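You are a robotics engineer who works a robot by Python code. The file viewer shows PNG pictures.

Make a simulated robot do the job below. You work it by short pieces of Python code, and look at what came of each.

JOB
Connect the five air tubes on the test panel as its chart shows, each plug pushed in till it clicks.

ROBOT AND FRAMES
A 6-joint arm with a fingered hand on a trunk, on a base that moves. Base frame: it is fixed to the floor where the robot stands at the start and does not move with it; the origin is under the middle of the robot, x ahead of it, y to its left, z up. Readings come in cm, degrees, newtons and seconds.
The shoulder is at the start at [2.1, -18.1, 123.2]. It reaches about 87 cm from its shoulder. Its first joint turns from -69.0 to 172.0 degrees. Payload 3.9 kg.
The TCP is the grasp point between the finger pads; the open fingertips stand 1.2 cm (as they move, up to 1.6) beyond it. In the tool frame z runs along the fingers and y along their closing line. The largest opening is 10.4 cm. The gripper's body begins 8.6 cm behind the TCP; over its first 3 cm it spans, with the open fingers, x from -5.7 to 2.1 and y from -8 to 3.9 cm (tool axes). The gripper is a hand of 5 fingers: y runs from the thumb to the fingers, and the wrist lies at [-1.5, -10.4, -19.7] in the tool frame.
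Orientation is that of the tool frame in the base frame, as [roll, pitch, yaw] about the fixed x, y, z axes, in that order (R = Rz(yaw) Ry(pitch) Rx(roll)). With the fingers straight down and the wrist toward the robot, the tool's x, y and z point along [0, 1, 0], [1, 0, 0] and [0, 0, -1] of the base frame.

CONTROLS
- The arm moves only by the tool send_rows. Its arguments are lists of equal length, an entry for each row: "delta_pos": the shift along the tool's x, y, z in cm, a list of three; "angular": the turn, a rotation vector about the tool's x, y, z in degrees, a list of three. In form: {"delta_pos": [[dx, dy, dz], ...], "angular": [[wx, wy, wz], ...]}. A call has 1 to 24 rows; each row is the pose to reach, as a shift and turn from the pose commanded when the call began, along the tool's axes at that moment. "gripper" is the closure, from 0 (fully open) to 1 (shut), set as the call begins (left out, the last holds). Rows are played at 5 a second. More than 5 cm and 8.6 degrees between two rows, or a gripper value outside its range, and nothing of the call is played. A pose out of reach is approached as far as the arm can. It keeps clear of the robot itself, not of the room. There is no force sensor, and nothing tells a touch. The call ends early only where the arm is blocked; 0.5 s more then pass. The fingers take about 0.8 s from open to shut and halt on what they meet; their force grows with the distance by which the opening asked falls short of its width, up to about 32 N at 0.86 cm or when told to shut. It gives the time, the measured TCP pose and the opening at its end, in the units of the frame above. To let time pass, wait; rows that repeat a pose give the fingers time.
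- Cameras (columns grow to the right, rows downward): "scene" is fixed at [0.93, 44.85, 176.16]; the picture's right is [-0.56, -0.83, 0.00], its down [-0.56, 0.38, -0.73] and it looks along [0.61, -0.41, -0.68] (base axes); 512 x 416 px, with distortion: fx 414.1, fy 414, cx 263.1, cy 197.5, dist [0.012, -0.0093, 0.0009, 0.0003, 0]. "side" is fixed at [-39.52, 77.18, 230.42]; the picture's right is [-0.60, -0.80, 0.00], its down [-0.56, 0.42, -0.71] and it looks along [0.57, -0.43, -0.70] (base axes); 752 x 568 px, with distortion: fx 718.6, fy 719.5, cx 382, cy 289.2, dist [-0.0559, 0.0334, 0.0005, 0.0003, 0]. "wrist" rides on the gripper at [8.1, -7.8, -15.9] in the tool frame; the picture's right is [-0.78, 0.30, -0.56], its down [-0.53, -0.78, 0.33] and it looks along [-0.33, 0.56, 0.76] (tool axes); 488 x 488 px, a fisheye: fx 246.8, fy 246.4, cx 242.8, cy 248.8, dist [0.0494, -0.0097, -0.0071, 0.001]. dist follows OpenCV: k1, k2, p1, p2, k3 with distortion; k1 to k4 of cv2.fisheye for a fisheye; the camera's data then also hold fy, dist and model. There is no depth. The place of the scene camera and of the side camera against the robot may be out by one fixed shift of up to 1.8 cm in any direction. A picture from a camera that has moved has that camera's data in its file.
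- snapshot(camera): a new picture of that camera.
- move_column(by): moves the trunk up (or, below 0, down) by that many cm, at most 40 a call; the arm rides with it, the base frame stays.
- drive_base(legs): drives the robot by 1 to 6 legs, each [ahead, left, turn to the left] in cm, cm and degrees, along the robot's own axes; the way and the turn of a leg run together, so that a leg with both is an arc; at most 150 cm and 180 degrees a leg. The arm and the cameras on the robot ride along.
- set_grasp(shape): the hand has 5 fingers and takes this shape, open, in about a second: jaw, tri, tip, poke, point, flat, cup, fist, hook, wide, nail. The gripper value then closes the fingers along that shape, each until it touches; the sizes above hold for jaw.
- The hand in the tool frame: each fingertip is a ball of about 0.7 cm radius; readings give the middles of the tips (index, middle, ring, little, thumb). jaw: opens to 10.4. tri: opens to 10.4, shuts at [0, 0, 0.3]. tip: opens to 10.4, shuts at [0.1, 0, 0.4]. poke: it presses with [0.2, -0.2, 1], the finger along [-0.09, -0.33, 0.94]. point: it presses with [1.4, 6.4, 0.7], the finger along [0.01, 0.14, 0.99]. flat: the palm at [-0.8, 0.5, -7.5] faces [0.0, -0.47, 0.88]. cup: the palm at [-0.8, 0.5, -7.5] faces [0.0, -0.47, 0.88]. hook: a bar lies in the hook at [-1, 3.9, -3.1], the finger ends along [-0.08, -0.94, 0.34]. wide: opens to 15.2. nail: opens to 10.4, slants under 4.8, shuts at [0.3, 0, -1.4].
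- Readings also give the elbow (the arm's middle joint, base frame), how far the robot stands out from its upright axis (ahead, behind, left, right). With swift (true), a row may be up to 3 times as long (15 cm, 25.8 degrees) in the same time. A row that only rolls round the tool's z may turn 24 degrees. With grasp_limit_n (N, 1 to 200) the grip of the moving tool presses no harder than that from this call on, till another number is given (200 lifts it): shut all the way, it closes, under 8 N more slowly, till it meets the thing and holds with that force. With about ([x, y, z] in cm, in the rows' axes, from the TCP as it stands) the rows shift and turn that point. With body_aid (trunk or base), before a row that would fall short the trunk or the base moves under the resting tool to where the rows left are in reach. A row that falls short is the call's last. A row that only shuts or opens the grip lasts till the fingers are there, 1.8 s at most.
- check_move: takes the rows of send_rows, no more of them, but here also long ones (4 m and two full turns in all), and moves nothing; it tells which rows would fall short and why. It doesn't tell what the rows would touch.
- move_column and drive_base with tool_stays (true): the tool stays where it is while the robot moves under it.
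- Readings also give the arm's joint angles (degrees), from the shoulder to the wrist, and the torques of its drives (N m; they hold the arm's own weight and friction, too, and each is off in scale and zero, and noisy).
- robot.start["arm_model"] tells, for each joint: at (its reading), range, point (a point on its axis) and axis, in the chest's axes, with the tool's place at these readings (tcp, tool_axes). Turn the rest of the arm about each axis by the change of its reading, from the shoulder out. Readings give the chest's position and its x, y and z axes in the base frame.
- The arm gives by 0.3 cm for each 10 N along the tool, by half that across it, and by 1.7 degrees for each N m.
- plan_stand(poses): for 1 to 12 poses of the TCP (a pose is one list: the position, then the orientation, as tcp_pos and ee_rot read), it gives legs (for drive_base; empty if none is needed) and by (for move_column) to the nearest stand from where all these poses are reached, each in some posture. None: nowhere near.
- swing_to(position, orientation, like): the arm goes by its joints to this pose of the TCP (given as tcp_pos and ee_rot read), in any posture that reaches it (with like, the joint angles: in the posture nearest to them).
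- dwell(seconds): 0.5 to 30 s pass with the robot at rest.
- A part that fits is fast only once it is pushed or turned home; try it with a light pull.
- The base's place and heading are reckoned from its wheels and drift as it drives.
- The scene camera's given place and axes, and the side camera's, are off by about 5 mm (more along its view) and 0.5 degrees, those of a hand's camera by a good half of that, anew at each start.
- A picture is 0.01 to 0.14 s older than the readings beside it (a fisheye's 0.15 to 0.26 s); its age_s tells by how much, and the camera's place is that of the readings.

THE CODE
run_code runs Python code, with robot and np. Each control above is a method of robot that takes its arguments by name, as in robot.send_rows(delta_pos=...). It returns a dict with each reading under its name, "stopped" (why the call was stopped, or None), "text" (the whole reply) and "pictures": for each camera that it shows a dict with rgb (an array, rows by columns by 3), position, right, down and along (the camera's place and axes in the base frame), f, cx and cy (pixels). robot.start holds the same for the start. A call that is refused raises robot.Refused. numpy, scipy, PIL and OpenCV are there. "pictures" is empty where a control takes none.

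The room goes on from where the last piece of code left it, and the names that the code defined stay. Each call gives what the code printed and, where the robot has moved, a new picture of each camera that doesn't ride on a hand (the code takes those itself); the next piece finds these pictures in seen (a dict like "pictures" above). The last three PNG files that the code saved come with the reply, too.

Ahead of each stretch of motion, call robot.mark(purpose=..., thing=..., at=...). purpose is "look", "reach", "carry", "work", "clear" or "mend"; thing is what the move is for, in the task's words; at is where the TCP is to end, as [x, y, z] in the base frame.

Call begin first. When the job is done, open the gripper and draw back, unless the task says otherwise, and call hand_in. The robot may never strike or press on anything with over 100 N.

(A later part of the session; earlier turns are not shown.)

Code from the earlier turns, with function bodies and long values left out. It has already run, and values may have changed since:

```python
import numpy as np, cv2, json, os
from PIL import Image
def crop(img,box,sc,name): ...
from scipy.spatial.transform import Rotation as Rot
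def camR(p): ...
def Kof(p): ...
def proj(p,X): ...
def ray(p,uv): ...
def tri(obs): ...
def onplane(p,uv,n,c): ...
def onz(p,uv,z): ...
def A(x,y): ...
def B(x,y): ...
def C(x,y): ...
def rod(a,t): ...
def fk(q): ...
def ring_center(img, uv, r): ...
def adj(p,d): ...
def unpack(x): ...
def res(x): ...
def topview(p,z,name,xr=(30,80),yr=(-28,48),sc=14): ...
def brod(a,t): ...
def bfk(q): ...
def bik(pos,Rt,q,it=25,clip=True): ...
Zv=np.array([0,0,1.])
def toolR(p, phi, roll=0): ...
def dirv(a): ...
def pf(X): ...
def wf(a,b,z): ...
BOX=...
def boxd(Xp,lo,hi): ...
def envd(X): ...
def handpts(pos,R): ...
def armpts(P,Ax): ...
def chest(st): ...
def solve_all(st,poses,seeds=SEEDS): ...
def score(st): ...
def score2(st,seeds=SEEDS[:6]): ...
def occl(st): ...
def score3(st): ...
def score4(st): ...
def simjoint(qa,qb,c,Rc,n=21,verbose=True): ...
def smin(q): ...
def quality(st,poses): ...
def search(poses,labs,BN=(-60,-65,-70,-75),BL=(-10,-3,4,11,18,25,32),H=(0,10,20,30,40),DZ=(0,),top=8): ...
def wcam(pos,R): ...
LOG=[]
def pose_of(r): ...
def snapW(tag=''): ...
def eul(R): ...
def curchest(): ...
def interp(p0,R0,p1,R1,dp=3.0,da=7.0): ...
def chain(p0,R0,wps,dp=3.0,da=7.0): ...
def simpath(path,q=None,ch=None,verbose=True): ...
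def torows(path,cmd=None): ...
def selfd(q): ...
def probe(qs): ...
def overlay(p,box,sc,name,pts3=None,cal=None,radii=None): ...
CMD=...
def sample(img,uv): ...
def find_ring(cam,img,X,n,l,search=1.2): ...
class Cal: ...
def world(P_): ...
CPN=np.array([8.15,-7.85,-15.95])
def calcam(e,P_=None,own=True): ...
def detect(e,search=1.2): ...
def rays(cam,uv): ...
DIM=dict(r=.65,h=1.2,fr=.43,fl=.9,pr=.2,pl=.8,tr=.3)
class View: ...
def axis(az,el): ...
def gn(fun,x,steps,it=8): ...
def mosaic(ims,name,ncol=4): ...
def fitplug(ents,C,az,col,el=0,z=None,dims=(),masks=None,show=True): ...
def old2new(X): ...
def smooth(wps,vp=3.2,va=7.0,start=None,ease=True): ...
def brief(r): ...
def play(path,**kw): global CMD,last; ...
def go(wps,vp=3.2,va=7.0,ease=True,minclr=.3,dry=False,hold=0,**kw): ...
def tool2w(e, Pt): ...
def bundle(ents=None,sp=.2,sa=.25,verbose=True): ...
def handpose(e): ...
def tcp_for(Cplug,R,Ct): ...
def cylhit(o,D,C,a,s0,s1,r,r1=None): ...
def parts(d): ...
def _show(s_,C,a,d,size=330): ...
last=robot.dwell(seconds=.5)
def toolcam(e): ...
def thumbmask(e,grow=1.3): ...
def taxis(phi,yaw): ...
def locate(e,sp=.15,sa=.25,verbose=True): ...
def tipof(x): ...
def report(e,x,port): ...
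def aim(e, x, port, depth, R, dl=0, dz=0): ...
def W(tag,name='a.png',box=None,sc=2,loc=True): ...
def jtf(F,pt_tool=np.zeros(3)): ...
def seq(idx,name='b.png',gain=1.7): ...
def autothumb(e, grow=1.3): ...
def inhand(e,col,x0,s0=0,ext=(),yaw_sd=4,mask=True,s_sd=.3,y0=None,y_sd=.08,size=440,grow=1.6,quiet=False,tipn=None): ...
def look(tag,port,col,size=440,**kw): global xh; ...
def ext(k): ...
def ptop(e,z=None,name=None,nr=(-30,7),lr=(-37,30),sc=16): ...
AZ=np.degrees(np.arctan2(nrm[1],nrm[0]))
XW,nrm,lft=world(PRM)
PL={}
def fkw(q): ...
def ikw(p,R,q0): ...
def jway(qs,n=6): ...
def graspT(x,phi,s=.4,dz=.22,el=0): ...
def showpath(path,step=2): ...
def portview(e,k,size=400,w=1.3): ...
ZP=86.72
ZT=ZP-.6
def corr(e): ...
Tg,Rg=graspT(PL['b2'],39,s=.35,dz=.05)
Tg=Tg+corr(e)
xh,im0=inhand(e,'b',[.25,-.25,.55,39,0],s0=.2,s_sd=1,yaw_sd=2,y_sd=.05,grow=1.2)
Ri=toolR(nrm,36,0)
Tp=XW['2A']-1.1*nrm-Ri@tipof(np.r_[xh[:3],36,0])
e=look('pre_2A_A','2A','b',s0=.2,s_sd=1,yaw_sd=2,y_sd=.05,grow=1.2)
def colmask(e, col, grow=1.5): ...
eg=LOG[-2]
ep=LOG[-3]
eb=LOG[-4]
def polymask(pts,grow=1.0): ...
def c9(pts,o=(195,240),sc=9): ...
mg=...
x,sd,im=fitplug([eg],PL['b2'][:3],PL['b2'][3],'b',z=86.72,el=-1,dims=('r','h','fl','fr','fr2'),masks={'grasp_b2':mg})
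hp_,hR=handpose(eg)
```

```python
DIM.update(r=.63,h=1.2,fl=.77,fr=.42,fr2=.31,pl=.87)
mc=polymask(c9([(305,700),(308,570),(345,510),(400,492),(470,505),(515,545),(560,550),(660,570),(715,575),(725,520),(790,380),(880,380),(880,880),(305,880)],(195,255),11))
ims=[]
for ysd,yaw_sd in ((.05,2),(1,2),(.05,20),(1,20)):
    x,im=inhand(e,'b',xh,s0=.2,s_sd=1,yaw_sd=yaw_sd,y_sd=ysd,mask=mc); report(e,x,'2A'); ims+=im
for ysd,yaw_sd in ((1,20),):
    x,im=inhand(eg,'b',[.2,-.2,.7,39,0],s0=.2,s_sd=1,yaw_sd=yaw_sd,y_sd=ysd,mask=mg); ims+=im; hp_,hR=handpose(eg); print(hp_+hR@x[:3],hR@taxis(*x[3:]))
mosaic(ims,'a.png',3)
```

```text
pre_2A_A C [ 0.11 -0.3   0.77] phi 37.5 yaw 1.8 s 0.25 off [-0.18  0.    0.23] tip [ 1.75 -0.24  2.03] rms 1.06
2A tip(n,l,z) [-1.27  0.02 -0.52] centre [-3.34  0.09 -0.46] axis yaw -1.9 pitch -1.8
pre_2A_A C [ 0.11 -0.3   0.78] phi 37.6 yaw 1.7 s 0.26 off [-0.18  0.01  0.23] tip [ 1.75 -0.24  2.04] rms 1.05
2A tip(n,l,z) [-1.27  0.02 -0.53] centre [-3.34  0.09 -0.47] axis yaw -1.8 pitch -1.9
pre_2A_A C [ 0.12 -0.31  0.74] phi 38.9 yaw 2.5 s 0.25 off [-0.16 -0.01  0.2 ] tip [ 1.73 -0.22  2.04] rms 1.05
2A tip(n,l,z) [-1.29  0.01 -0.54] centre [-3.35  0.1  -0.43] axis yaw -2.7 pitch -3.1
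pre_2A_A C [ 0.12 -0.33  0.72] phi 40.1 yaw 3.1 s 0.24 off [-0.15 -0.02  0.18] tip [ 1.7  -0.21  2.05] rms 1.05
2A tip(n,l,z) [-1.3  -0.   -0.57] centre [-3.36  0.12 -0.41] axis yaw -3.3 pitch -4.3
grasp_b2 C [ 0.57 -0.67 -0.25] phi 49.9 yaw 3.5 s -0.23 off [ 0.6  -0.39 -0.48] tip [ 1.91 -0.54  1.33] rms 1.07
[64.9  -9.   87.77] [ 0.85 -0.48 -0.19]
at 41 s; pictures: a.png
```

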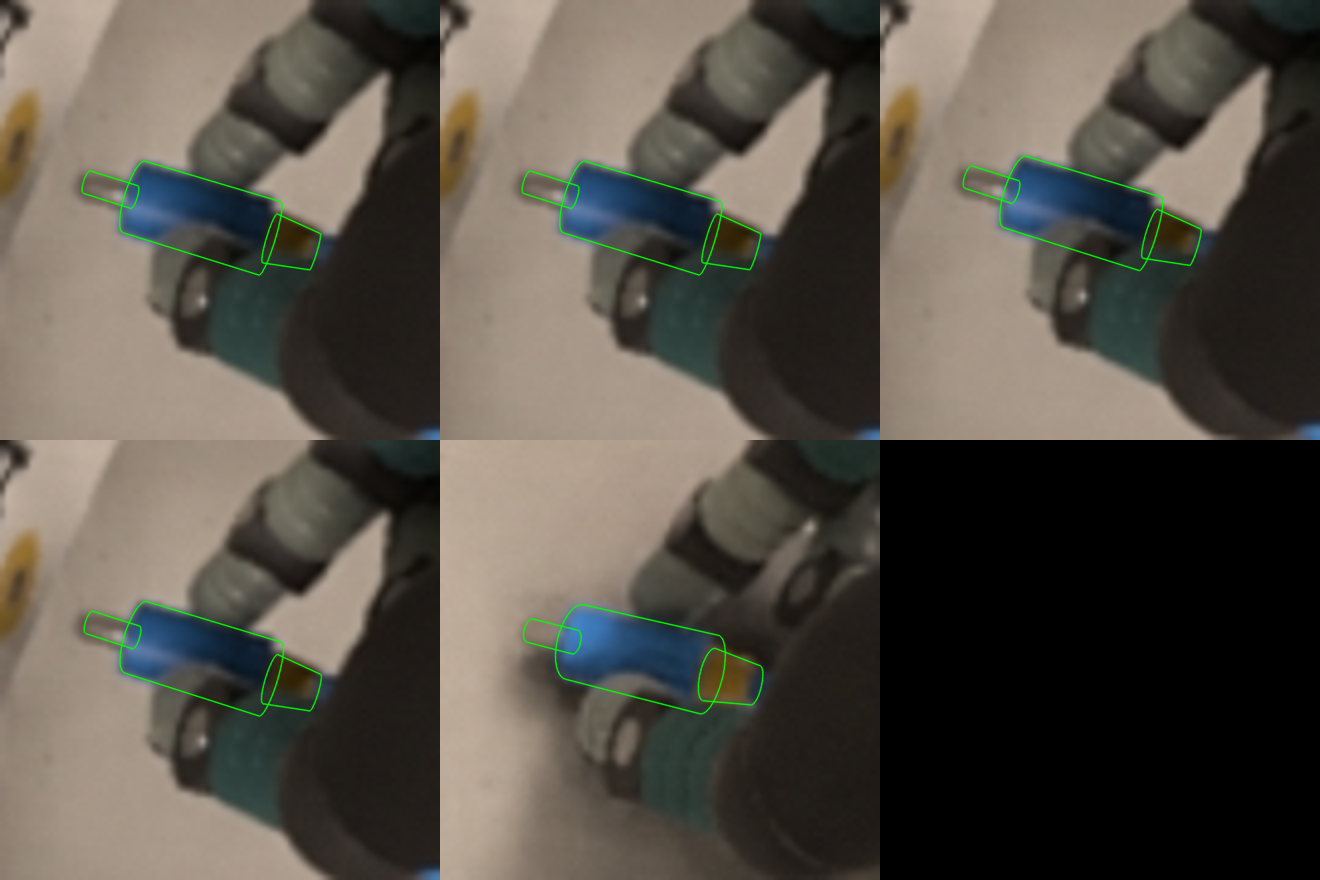

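```python
def rect(cam,img,C,a,sr=(-2.6,2.6),wr=(-1.1,1.1),st=.02):
    d=C-cam['position']; d/=np.linalg.norm(d); w_=np.cross(a,d); w_/=np.linalg.norm(w_); u_=np.cross(d,w_)
    ss=np.arange(sr[1],sr[0],-st); ws=np.arange(wr[0],wr[1],st); G=C+ss[None,:,None]*u_+ws[:,None,None]*w_
    uv=proj(cam,G.reshape(-1,3)).reshape(len(ws),len(ss),2).astype(np.float32)
    return cv2.remap(img.astype(np.float32),uv[...,0],uv[...,1],cv2.INTER_CUBIC),ss,ws,np.degrees(np.arcsin(a@d))
cases=[('pre b1',calcam(ep),ep['rgb'],PL['b1'][:3],axis(*PL['b1'][3:5])),('pre b2',calcam(ep),ep['rgb'],PL['b2'][:3],axis(*PL['b2'][3:5])),
('grasp',toolcam(eg),eg['rgb'],np.array([.19,-.17,.8]),taxis(39.5,-.5)),('now',toolcam(e),e['rgb'],np.array([.11,-.3,.77]),taxis(33,0))]
ims=[]
for nm,cam,img,C_,a_ in cases:
    im,ss,ws,tl=rect(cam,img,C_,a_); print(nm,'tilt from square',round(tl,1))
    g=np.clip(im*200/np.percentile(im,98),0,255); L=np.repeat(g[...,:1],3,2); ims+=[cv2.resize(z.astype(np.uint8),None,fx=2.4,fy=2.4,interpolation=cv2.INTER_CUBIC) for z in (g,L)]
    fr=[];re=[]
    for w0 in (-.45,-.3,-.15,0,.15,.3,.45):
        j=np.argmin(abs(ws-w0)); pr=im[j-2:j+3].mean(0); ch=(pr[:,2]-pr[:,0])/(pr.sum(1)+10); m=np.median(ch[(ss<.9)&(ss>.5)]); bgv=np.median(ch[(ss>1.7)&(ss<1.9)])
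        k=np.where((ch>(m+bgv)/2)&(ss<1.8))[0][0]; fr.append(ss[k])
        lo=ch[(ss<-1.3)&(ss>-1.7)].min(); k=np.where((ch<(m+lo)/2)&(ss<-.6))[0]; re.append(ss[k[0]] if len(k) else np.nan)
    print('  front',np.array(fr),'rear',np.array(re))
mosaic(ims,'a.png',2)
```

```text
pre b1 tilt from square 13.8
  front [1.28 1.3  1.32 1.34 1.34 1.32 1.28] rear [-1.14 -1.1  -1.08 -1.08 -1.08 -1.1  -1.14]
pre b2 tilt from square 15.8
  front [1.28 1.32 1.34 1.32 1.34 1.32 1.28] rear [-1.04 -1.04 -1.04 -1.04 -1.04 -1.02 -0.96]
grasp tilt from square 12.5
  front [1.2  1.24 1.28 1.28 1.28 1.28 1.26] rear [-1.2  -1.18 -1.18 -1.16 -1.14 -1.14 -0.6 ]
now tilt from square 6.5
  front [1.2  1.24 1.28 1.28 1.28 1.28 1.24] rear [-1.04 -1.14 -1.16 -1.16 -1.14 -0.6  -0.6 ]
at 41 s; pictures: a.png
```

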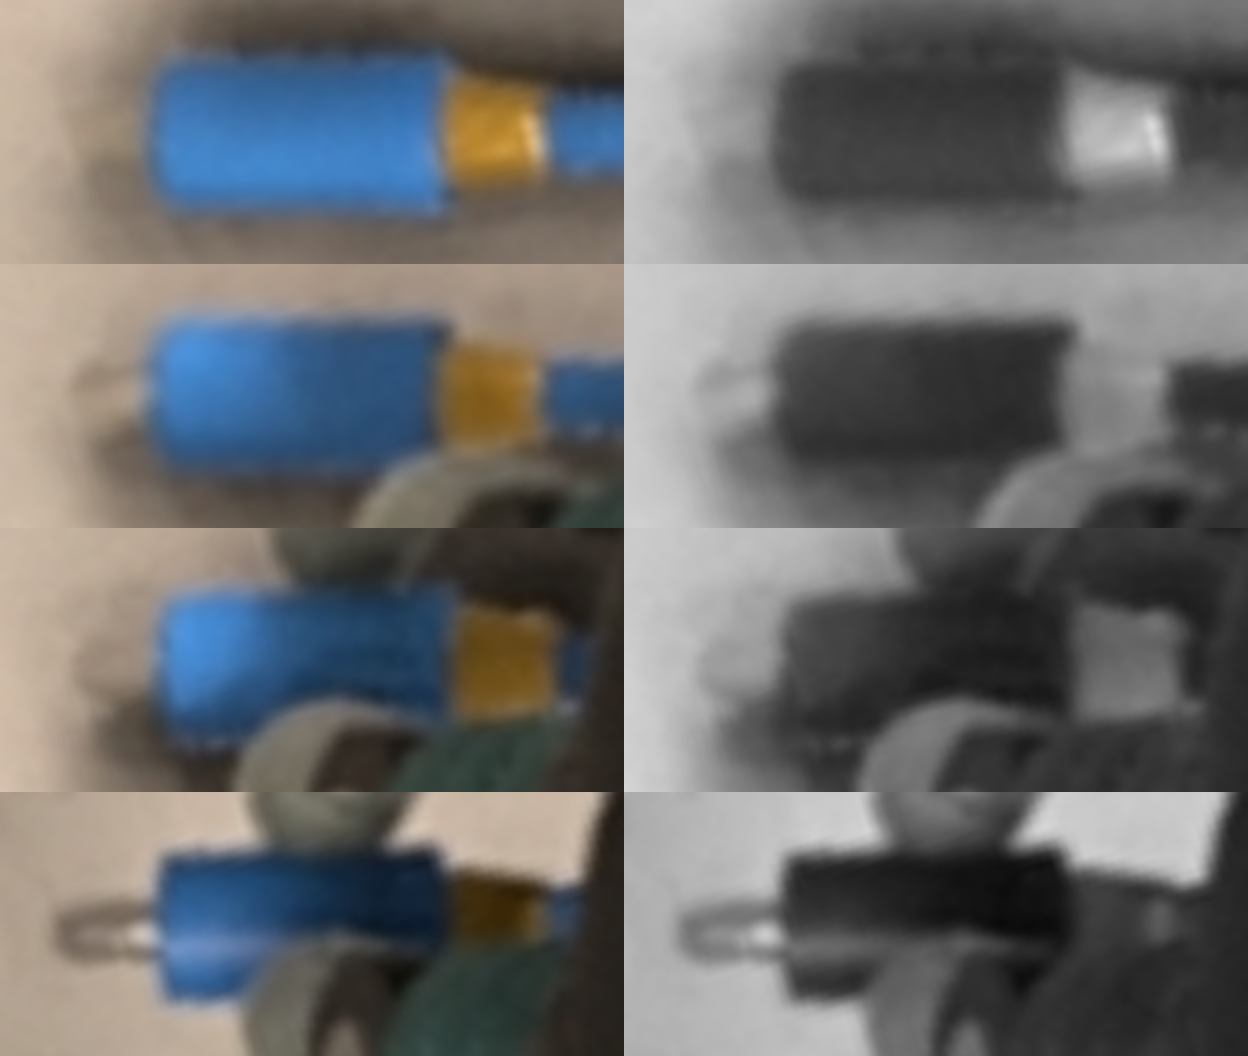

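```python
DIM['pl']=.9
xh=np.array([.09,-.28,.81,26.5,-2.7]); report(e,xh,'2A')
def toolRy(p,phi,roll,yaw):
    # hand orientation that points a plug lying at (phi,yaw) in the tool frame along p
    a0=taxis(phi,0); a1=taxis(phi,yaw); v=np.cross(a1,a0); return toolR(p,phi,roll)@Rot.from_rotvec(v).as_matrix()
Ri=toolRy(nrm,26,0,-1.5)
go([aim(e,xh,'2A',-.45,Ri)],vp=1.2,va=5,hold=2,minclr=0)
def look2(tag,port,col,tilt=None,**kw):
    global xh
    e=W(tag,None); kw=dict(dict(s0=.25,s_sd=1,yaw_sd=2,y_sd=.05,grow=1.5),**kw)
    x,im=inhand(e,col,xh,**kw); e['x']=x; report(e,x,port)
    g,ss,ws,tl=rect(toolcam(e),e['rgb'],x[:3],taxis(*x[3:5]),sr=(-2.6,3.4),wr=(-1.9,1.9)); print('fit tilt',round(tl,1))
    g=np.clip(g*215/np.percentile(g,98),0,255); g=cv2.resize(g.astype(np.uint8),None,fx=4,fy=4,interpolation=cv2.INTER_CUBIC).copy()
    for s_ in np.arange(-2.5,3.4,.5): u=int((3.4-s_)*200); g[:12,u]=255; g[-12:,u]=255; cv2.putText(g,f'{s_:.1f}',(u-12,26),0,.4,(0,0,0),1)
    for w_ in np.arange(-1.5,1.6,.5): g[int((w_+1.9)*200),:14]=255; g[int((w_+1.9)*200),-14:]=255
    Image.fromarray(g).save('a.png'); return e
e=look2('near_2A_A','2A','b')
```

```text
2A tip(n,l,z) [-1.26  0.16 -0.16] centre [-3.33  0.07 -0.5 ] axis yaw 2.6 pitch 9.2
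q_end [ 51.  16.  60. -29. -89. 100.] err 0.00 armclr 7.0 handclr 2.9 smin 8.4 maxstep 4 margin 26
rows 7 selfd 13.1
t 42.8 stop None tcp [64.44 -0.12 98.18] err(n,l,z) [-0.03  0.   -0.03] rot err [ 0.08  0.14 -0.08] gap 0.52 tips [0.14, 0.84, 0.44] [0.08, -1.46, 0.34]
   q [50.3, 16.1, 0.0, 61.1, -28.8, -89.7, 99.5] tq [17.59, 5.02, 0.91, 6.99, -1.27, 0.41, 0.08]
locate ['RC', 'RO'] res px 0.01 corr [-0.07  0.   -0.01  0.12  0.03 -0.38] hand-cmd(n,l,z) [-0.16  0.05 -0.06] [ 0.2   0.16 -0.46]
near_2A_A C [ 0.25 -0.31  0.67] phi 32.2 yaw 1.6 s 0.27 off [-0.08 -0.01  0.13] tip [ 2.03 -0.25  1.79] rms 1.51
2A tip(n,l,z) [-0.36 -0.21 -0.01] centre [-2.44 -0.08  0.22] axis yaw -3.5 pitch -6.3
fit tilt 6.6
at 43 s; pictures: scene, side, a.png
```

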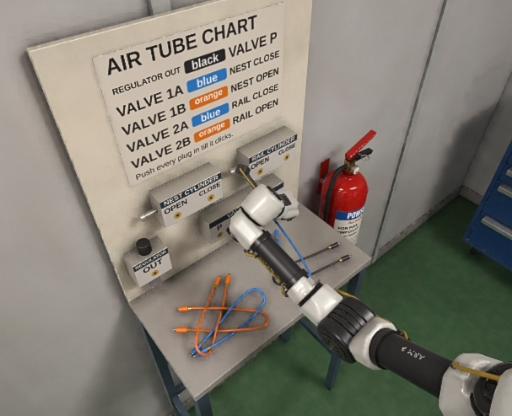

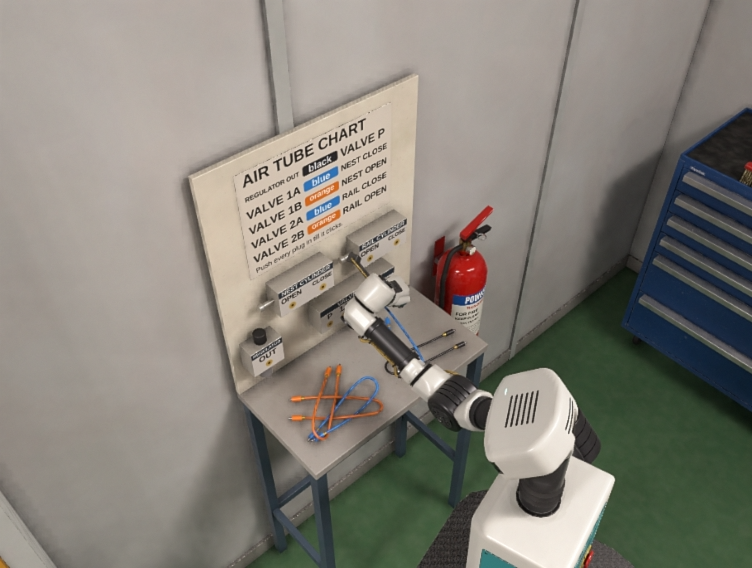

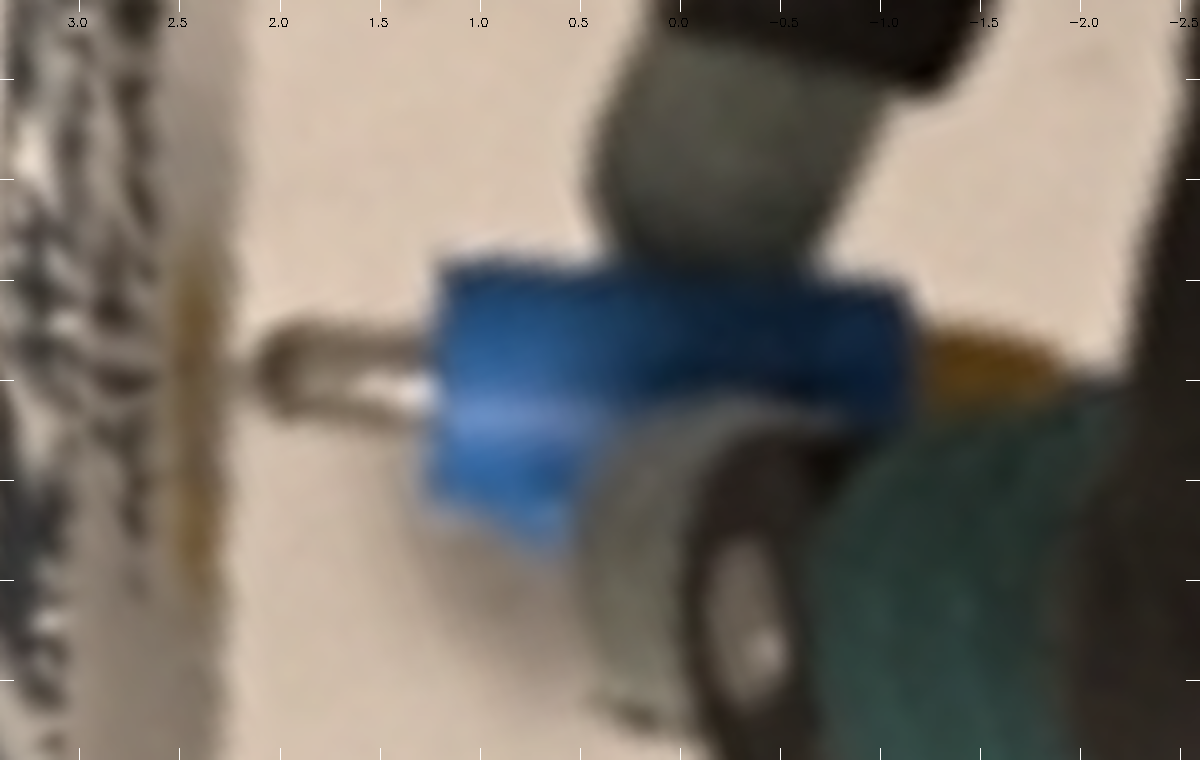

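```python
robot.mark(purpose='work',thing='blue air tube plug into VALVE 2A',at=(CMD[0]+1.3*nrm).tolist())
P1=CMD[0]+.16*lft-.31*Zv
play([(P1,CMD[1]),(P1+.15*nrm,CMD[1]),(P1+.4*nrm,CMD[1]),(P1+.62*nrm,CMD[1])]+[(P1+.68*nrm,CMD[1])]*3)
xh=np.array([.1,-.28,.8,20,-1]); e=look2('in_2A_A','2A','b')
```

```text
t 44.7 stop None tcp [65.13  0.08 97.85] err(n,l,z) [-0.   -0.03 -0.05] rot err [ 0.08  0.14 -0.08] gap 0.01 tips [0.26, 0.34, 0.44] [0.04, -0.61, 0.28]
   q [51.6, 15.7, 0.0, 58.1, -29.3, -88.1, 100.2] tq [18.23, 3.63, 0.73, 6.82, -1.31, 0.27, 0.1]
locate ['RO'] res px 0.0 corr [-0.09 -0.02 -0.02  0.    0.02 -0.03] hand-cmd(n,l,z) [-0.11 -0.03 -0.07] [ 0.08  0.16 -0.11]
in_2A_A C [-0.42 -0.11  1.23] phi 18.2 yaw 0.2 s -0.27 off [-0.31  0.03  0.96] tip [ 1.58 -0.1   1.89] rms 1.36
2A tip(n,l,z) [ 0.01 -0.26 -0.62] centre [-2.07 -0.19 -0.9 ] axis yaw -1.8 pitch 7.7
fit tilt -7.8
at 45 s; pictures: scene, side, a.png
```

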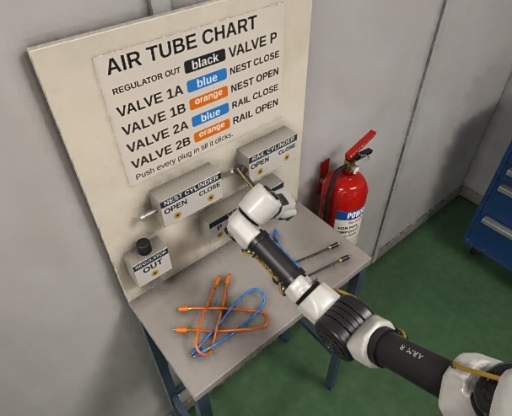

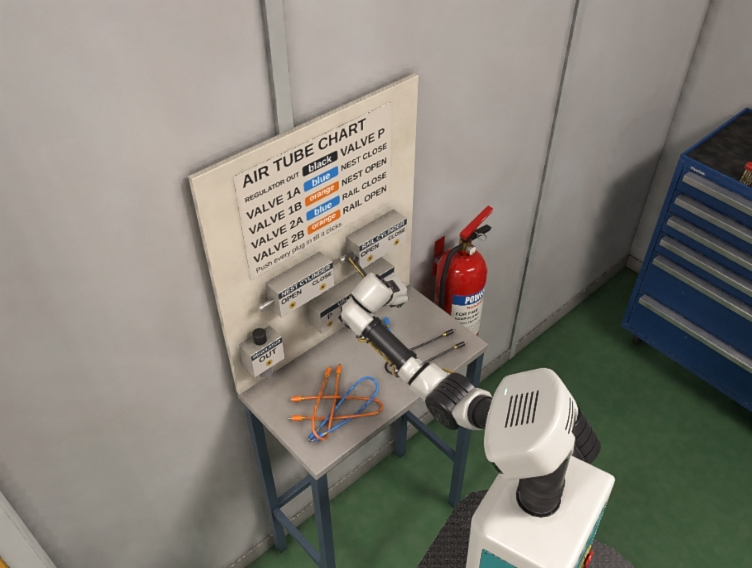

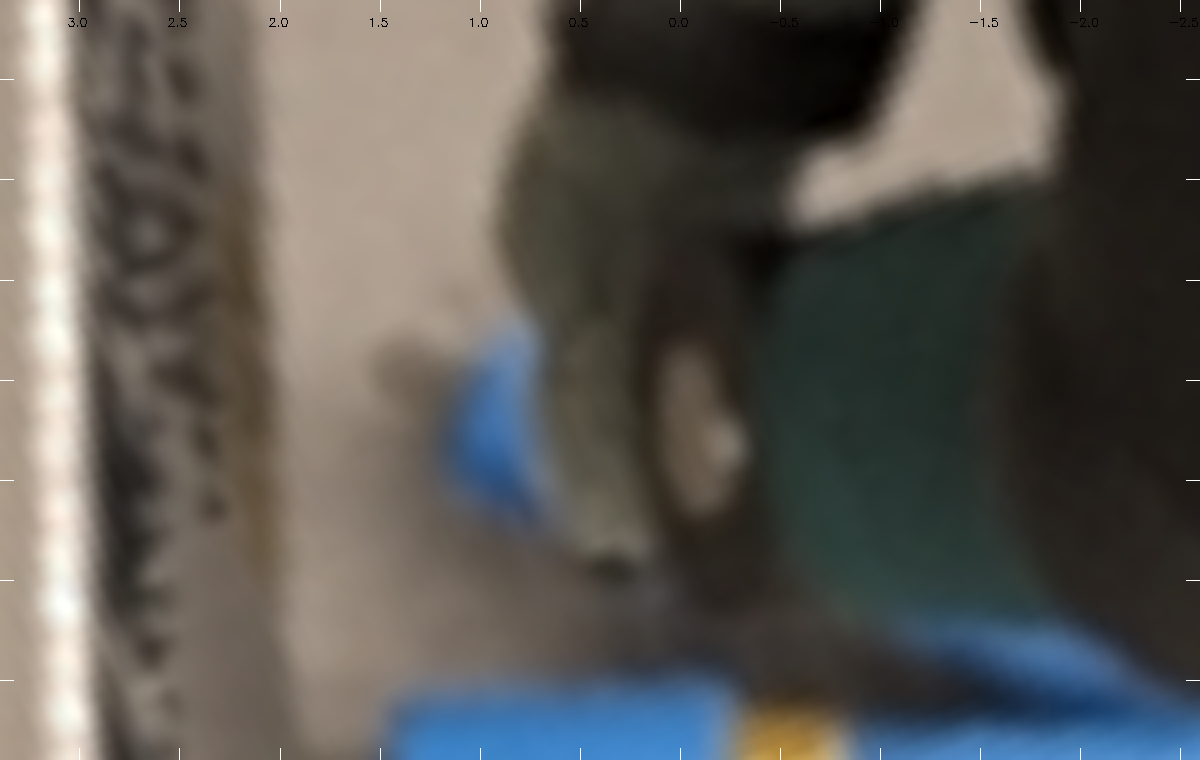

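```python
print([(e_['i'],e_['tag']) for e_ in LOG[-6:]])
ims=[]
for i in (-4,-3,-2,-1):
    e_=LOG[i]; g=e_['rgb'][255:335,195:275].astype(float); g=np.clip((g/np.percentile(g,98))**.7*235,0,255).astype(np.uint8)
    im=cv2.resize(g,None,fx=8,fy=8,interpolation=cv2.INTER_CUBIC).copy()
    for k in range(0,640,80): im[k,::6]=255; im[::6,k]=255
    for t in e_['tips'][[0,4]]:
        u,v=(proj(toolcam(e_),t)[0]+.5-[195,255])*8; cv2.circle(im,(int(u),int(v)),int(.7*248/np.linalg.norm(t-CPN)*8),(0,255,0),1,cv2.LINE_AA)
    ims.append(im)
mosaic(ims,'a.png',2); overlay(LOG[-1],(0,0,488,488),2,'b.png');
```

```text
[(16, 'near_2A3'), (17, 'pre_b2'), (18, 'grasp_b2'), (19, 'pre_2A_A'), (20, 'near_2A_A'), (21, 'in_2A_A')]
at 45 s; pictures: a.png, b.png
```

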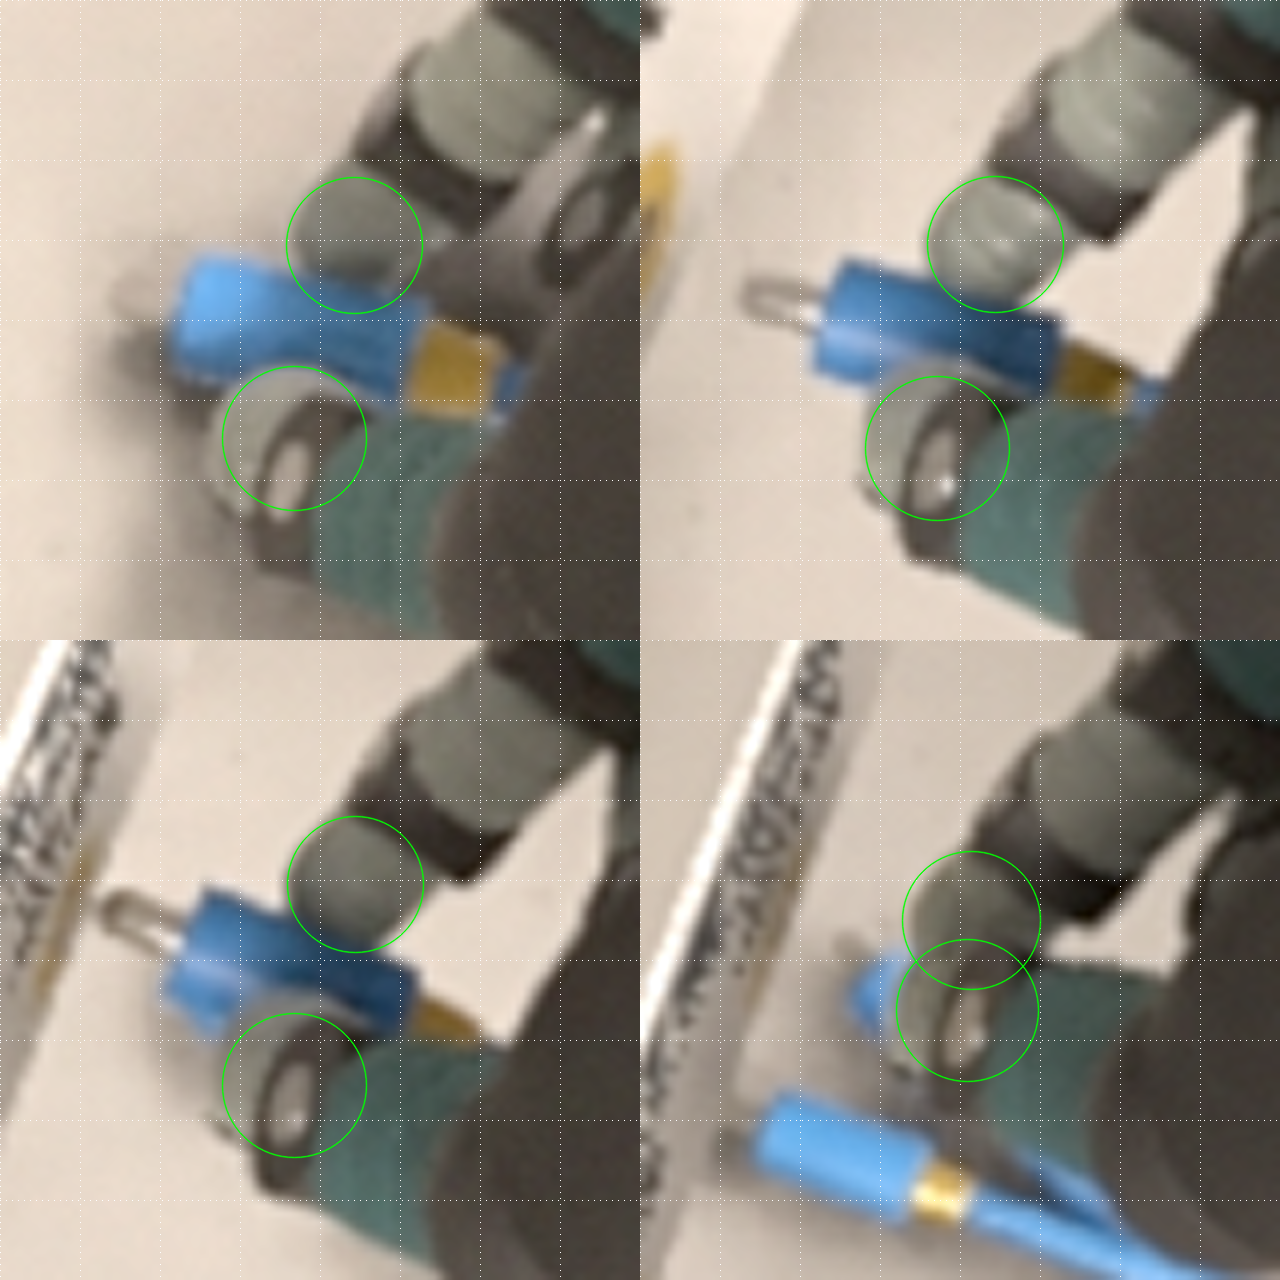

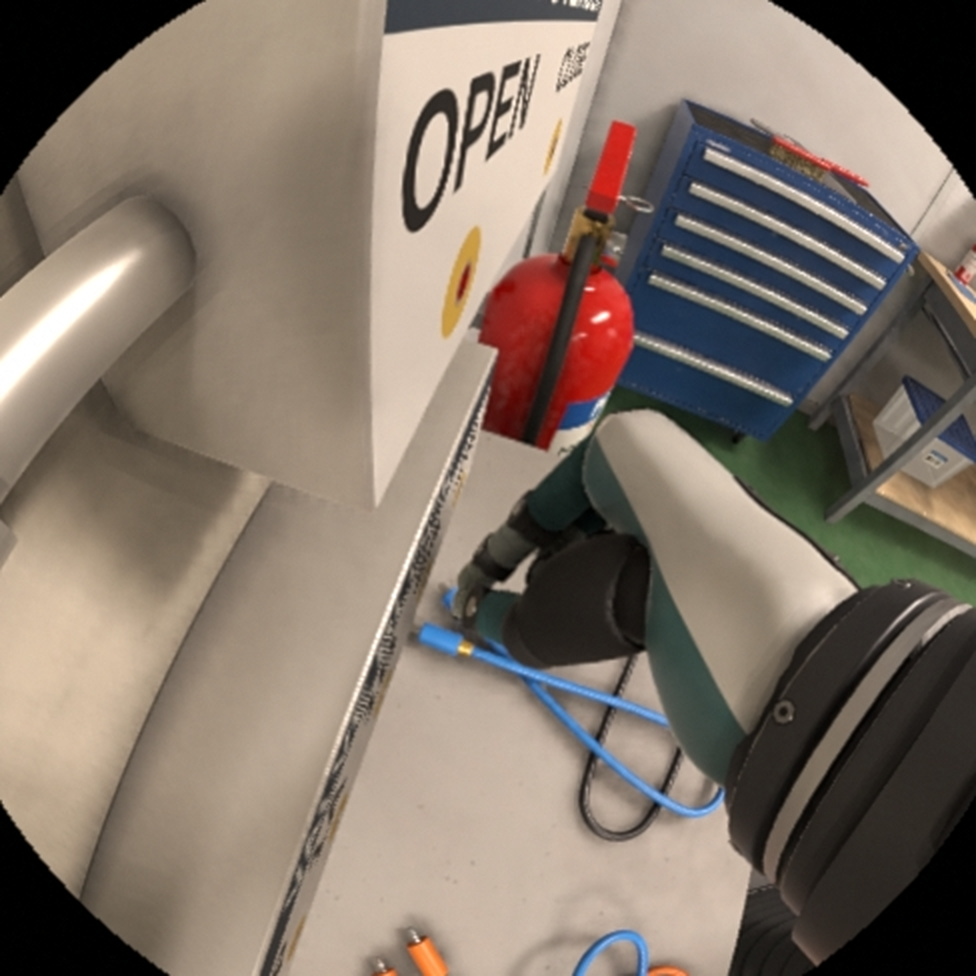

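```python
e=LOG[-1]; ptop(e,name='a.png',nr=(-28,5),lr=(-33,3),sc=26)
eS=ext('S'); ptop(eS,name='b.png',nr=(-28,5),lr=(-33,3),sc=26)
overlay(e,(195,280,375,425),6,'c.png');
```

```text
at 45 s; pictures: a.png, b.png, c.png
```

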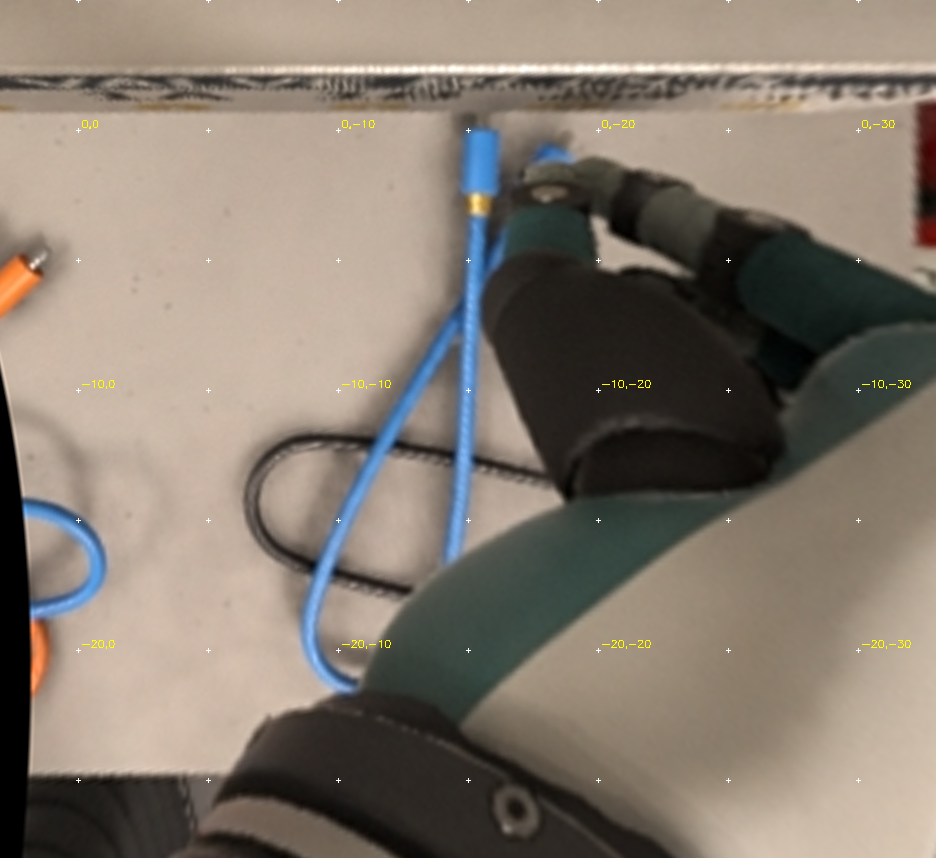

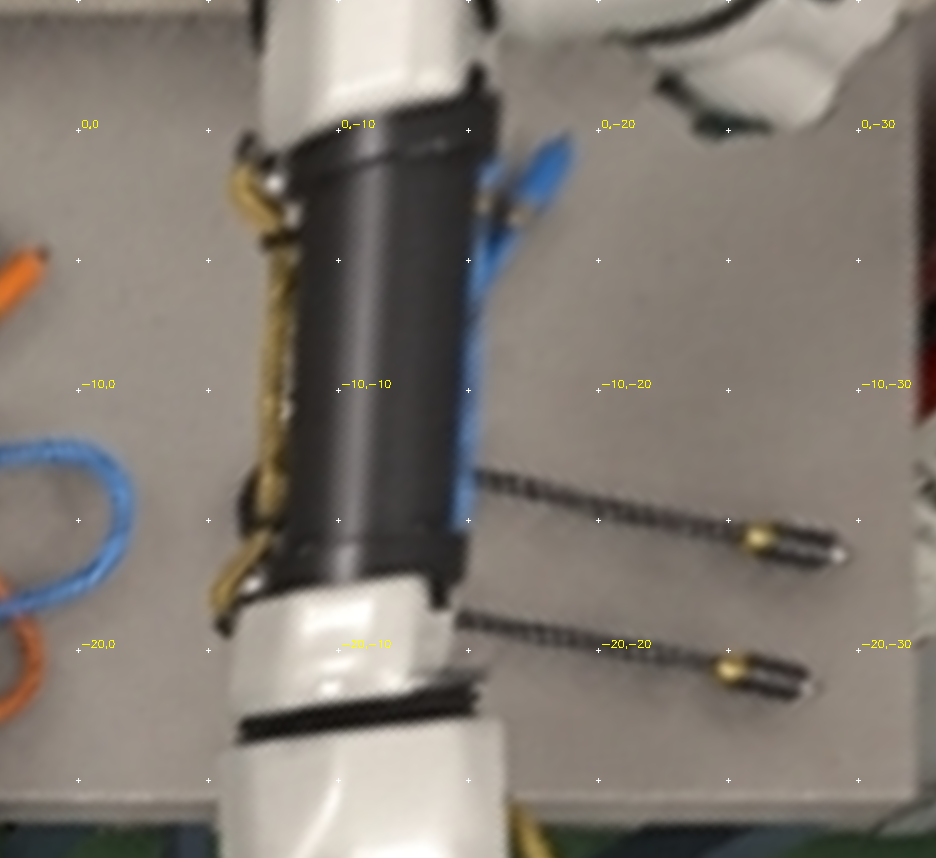

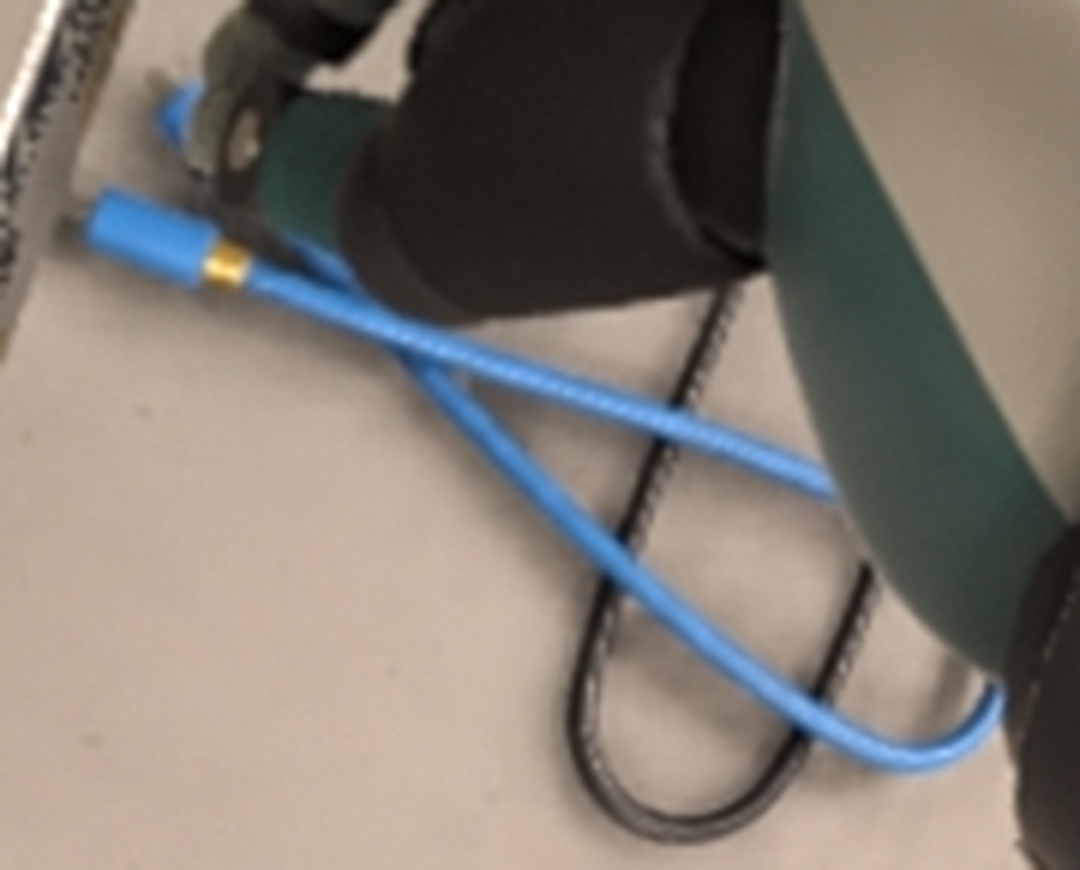

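```python
xb=np.r_[wf(-1.3,-15.5,ZP),AZ-1,0]
Tg,Rg=graspT(xb,42,s=.35,dz=0); Tpre=Tg+[0,0,2.6]-1.0*nrm+.5*lft
robot.mark(purpose='mend',thing='plug of the blue air tube that slipped',at=Tg.tolist())
go([(CMD[0]-2.2*nrm+[0,0,-1.5],toolR(nrm,33,0)),(Tpre,Rg)],vp=2.6,va=6,hold=2,gripper=.76,grasp_limit_n=200)
e=W('pre_b2_2','a.png',(150,200,350,400),5)
```

```text
q_end [ 34.  16.  64. -32. -69. 119.] err 0.00 armclr 7.2 handclr 2.8 smin 8.6 maxstep 7 margin 28
rows 8 selfd 13.2
t 46.4 stop None tcp [64.23 -0.34 89.58] err(n,l,z) [-0.15  0.02 -0.02] rot err [0.21 0.22 0.11] gap 2.26 tips [0.06, 1.88, 0.37] [-0.03, -1.97, 0.32]
   q [33.9, 16.1, 0.0, 65.5, -32.3, -69.2, 118.8] tq [15.81, 5.22, 0.66, 7.18, -1.28, 0.24, 0.05]
locate ['1A', '1B', '2A', '2B'] res px 0.01 corr [-0.01 -0.01 -0.06  0.03  0.03 -0.03] hand-cmd(n,l,z) [-0.18  0.01 -0.09] [0.23 0.25 0.08]
at 46 s; pictures: scene, side, a.png
```

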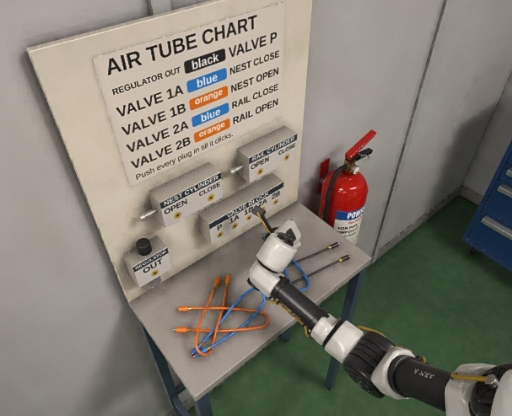

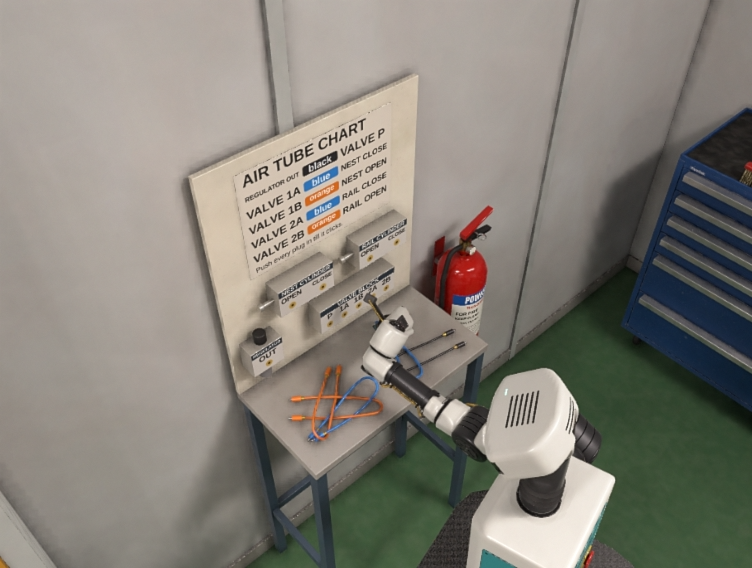

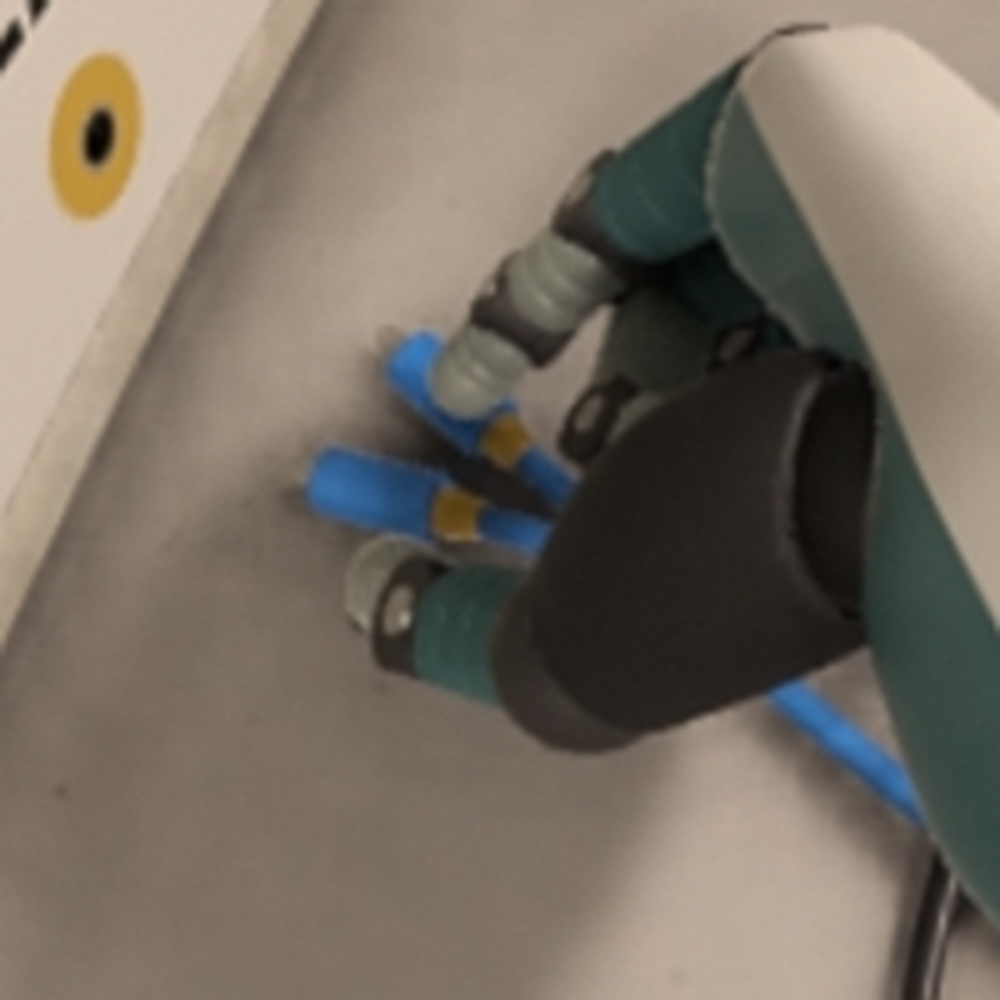

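```python
x,sd,im=fitplug([LOG[-2],e],xb[:3],xb[3],'b',z=ZP,el=-2,masks={'pre_b2_2':thumbmask(e,1.0),'in_2A_A':thumbmask(LOG[-2],1.0)}); print(x,pf(x[:3]),x[3]-AZ); xb=x
x,sd,im2=fitplug([LOG[-2],e],xb[:3],xb[3],'b',masks={'pre_b2_2':thumbmask(e,1.0),'in_2A_A':thumbmask(LOG[-2],1.0)}); print(x,pf(x[:3]),x[3]-AZ)
mosaic(im+im2,'a.png')
for uv in ((385,335),(505,442)): print(pf(onz(calcam(e),(150+(uv[0]+.5)/5-.5,200+(uv[1]+.5)/5-.5),ZP)))
```

```text
[66.07 -0.62 86.78  1.43 -4.44] [ -1.23 -15.54  86.78] -4.4565263383817
[66.05 -0.61 86.82  1.03 -5.24] [ -1.25 -15.52  86.82] -4.854906621902256
[ -0.19 -18.9   86.72]
[ -3.14 -17.13  86.72]
at 46 s; pictures: a.png
```

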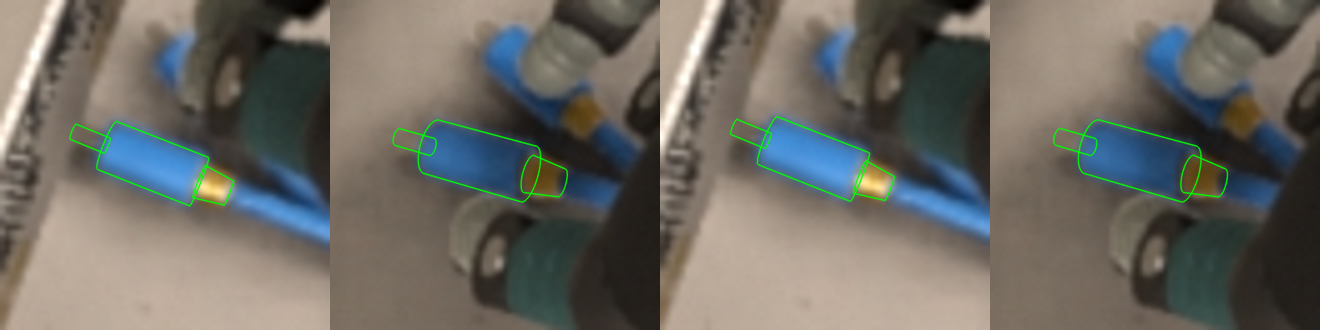

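```python
xb=np.r_[wf(-1.24,-15.53,86.8),AZ-3,0]
Tg,Rg=graspT(np.r_[xb[:2],86.59,xb[3:]],41,s=.35,dz=0); Tg=Tg+corr(e)
robot.mark(purpose='reach',thing='plug of the blue air tube',at=Tg.tolist())
play([(Tg+.66*lft+[0,0,z_]+d_*nrm,Rg) for z_,d_ in ((2.4,-.4),(1.8,0),(1.2,0),(.7,0))]+[(Tg+.3*lft+[0,0,.45],Rg),(Tg+.05*lft+[0,0,.25],Rg),(Tg,Rg)])
e0=W('down_b2','b.png',(195,245,285,335),6)
play([CMD]*5,gripper=1.0,grasp_limit_n=200)
e=W('grasp_b2_2',None); print(last['fingertips'])
def closeup(idx,name='a.png',box=(195,255,275,335),sc=8,ncol=2):
    ims=[]
    for i in idx:
        e_=LOG[i]; g=e_['rgb'][box[1]:box[3],box[0]:box[2]].astype(float); g=np.clip((g/np.percentile(g,98))**.7*235,0,255).astype(np.uint8)
        im=cv2.resize(g,None,fx=sc,fy=sc,interpolation=cv2.INTER_CUBIC).copy()
        for k in range(0,len(im),10*sc): im[k,::6]=255; im[::6,k]=255
        for t in e_['tips'][[0,4]]:
            u,v=(proj(toolcam(e_),t)[0]+.5-box[:2])*sc; cv2.circle(im,(int(u),int(v)),2,(0,255,0),-1,cv2.LINE_AA)
        ims.append(im)
    mosaic(ims,name,ncol)
closeup([18,-1])
for e_ in (e0,e):
    hp_,hR=handpose(e_); print((hp_+e_['tips'][[0,4]]@hR.T)[:,2]-ZT)
```

```text
t 48.3 stop None tcp [65.57 -0.64 87.09] err(n,l,z) [-0.09  0.11  0.14] rot err [-0.07 -0.1   0.15] gap 2.46 tips [0.06, 1.88, 0.37] [0.17, -2.1, 0.29]
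   q [37.7, 15.3, 0.0, 54.6, -35.5, -65.0, 123.5] tq [13.41, 5.11, 1.08, 4.56, -0.7, -0.27, -0.02]
locate ['1A', '1B', '2A', '2B'] res px 0.03 corr [-0.05 -0.1   0.07  0.15  0.02 -0.05] hand-cmd(n,l,z) [-0.16  0.06  0.19] [ 0.08 -0.09  0.09]
t 49.8 stop None tcp [65.7  -0.7  87.09] err(n,l,z) [0.03 0.03 0.14] rot err [-0.07 -0.1   0.15] gap 0.79 tips [0.12, 0.96, 0.42] [0.12, -1.11, 0.18]
   q [37.7, 15.3, 0.0, 54.5, -35.6, -65.0, 123.6] tq [13.68, 4.53, 0.8, 5.27, -0.87, -0.13, 0.07]
locate ['1A', '1B', '2A', '2B'] res px 0.03 corr [-0.12 -0.08 -0.    0.09  0.05 -0.12] hand-cmd(n,l,z) [-0.13 -0.01  0.12] [ 0.02 -0.05  0.02]
[[0.12, 0.96, 0.42], [-0.86, -0.4, -5.17], [-2.46, -0.62, -6.07], [-3.65, -0.81, -6.6], [0.12, -1.11, 0.18]]
[0.78 0.92]
[0.71 0.89]
at 50 s; pictures: scene, side, b.png, a.png
```

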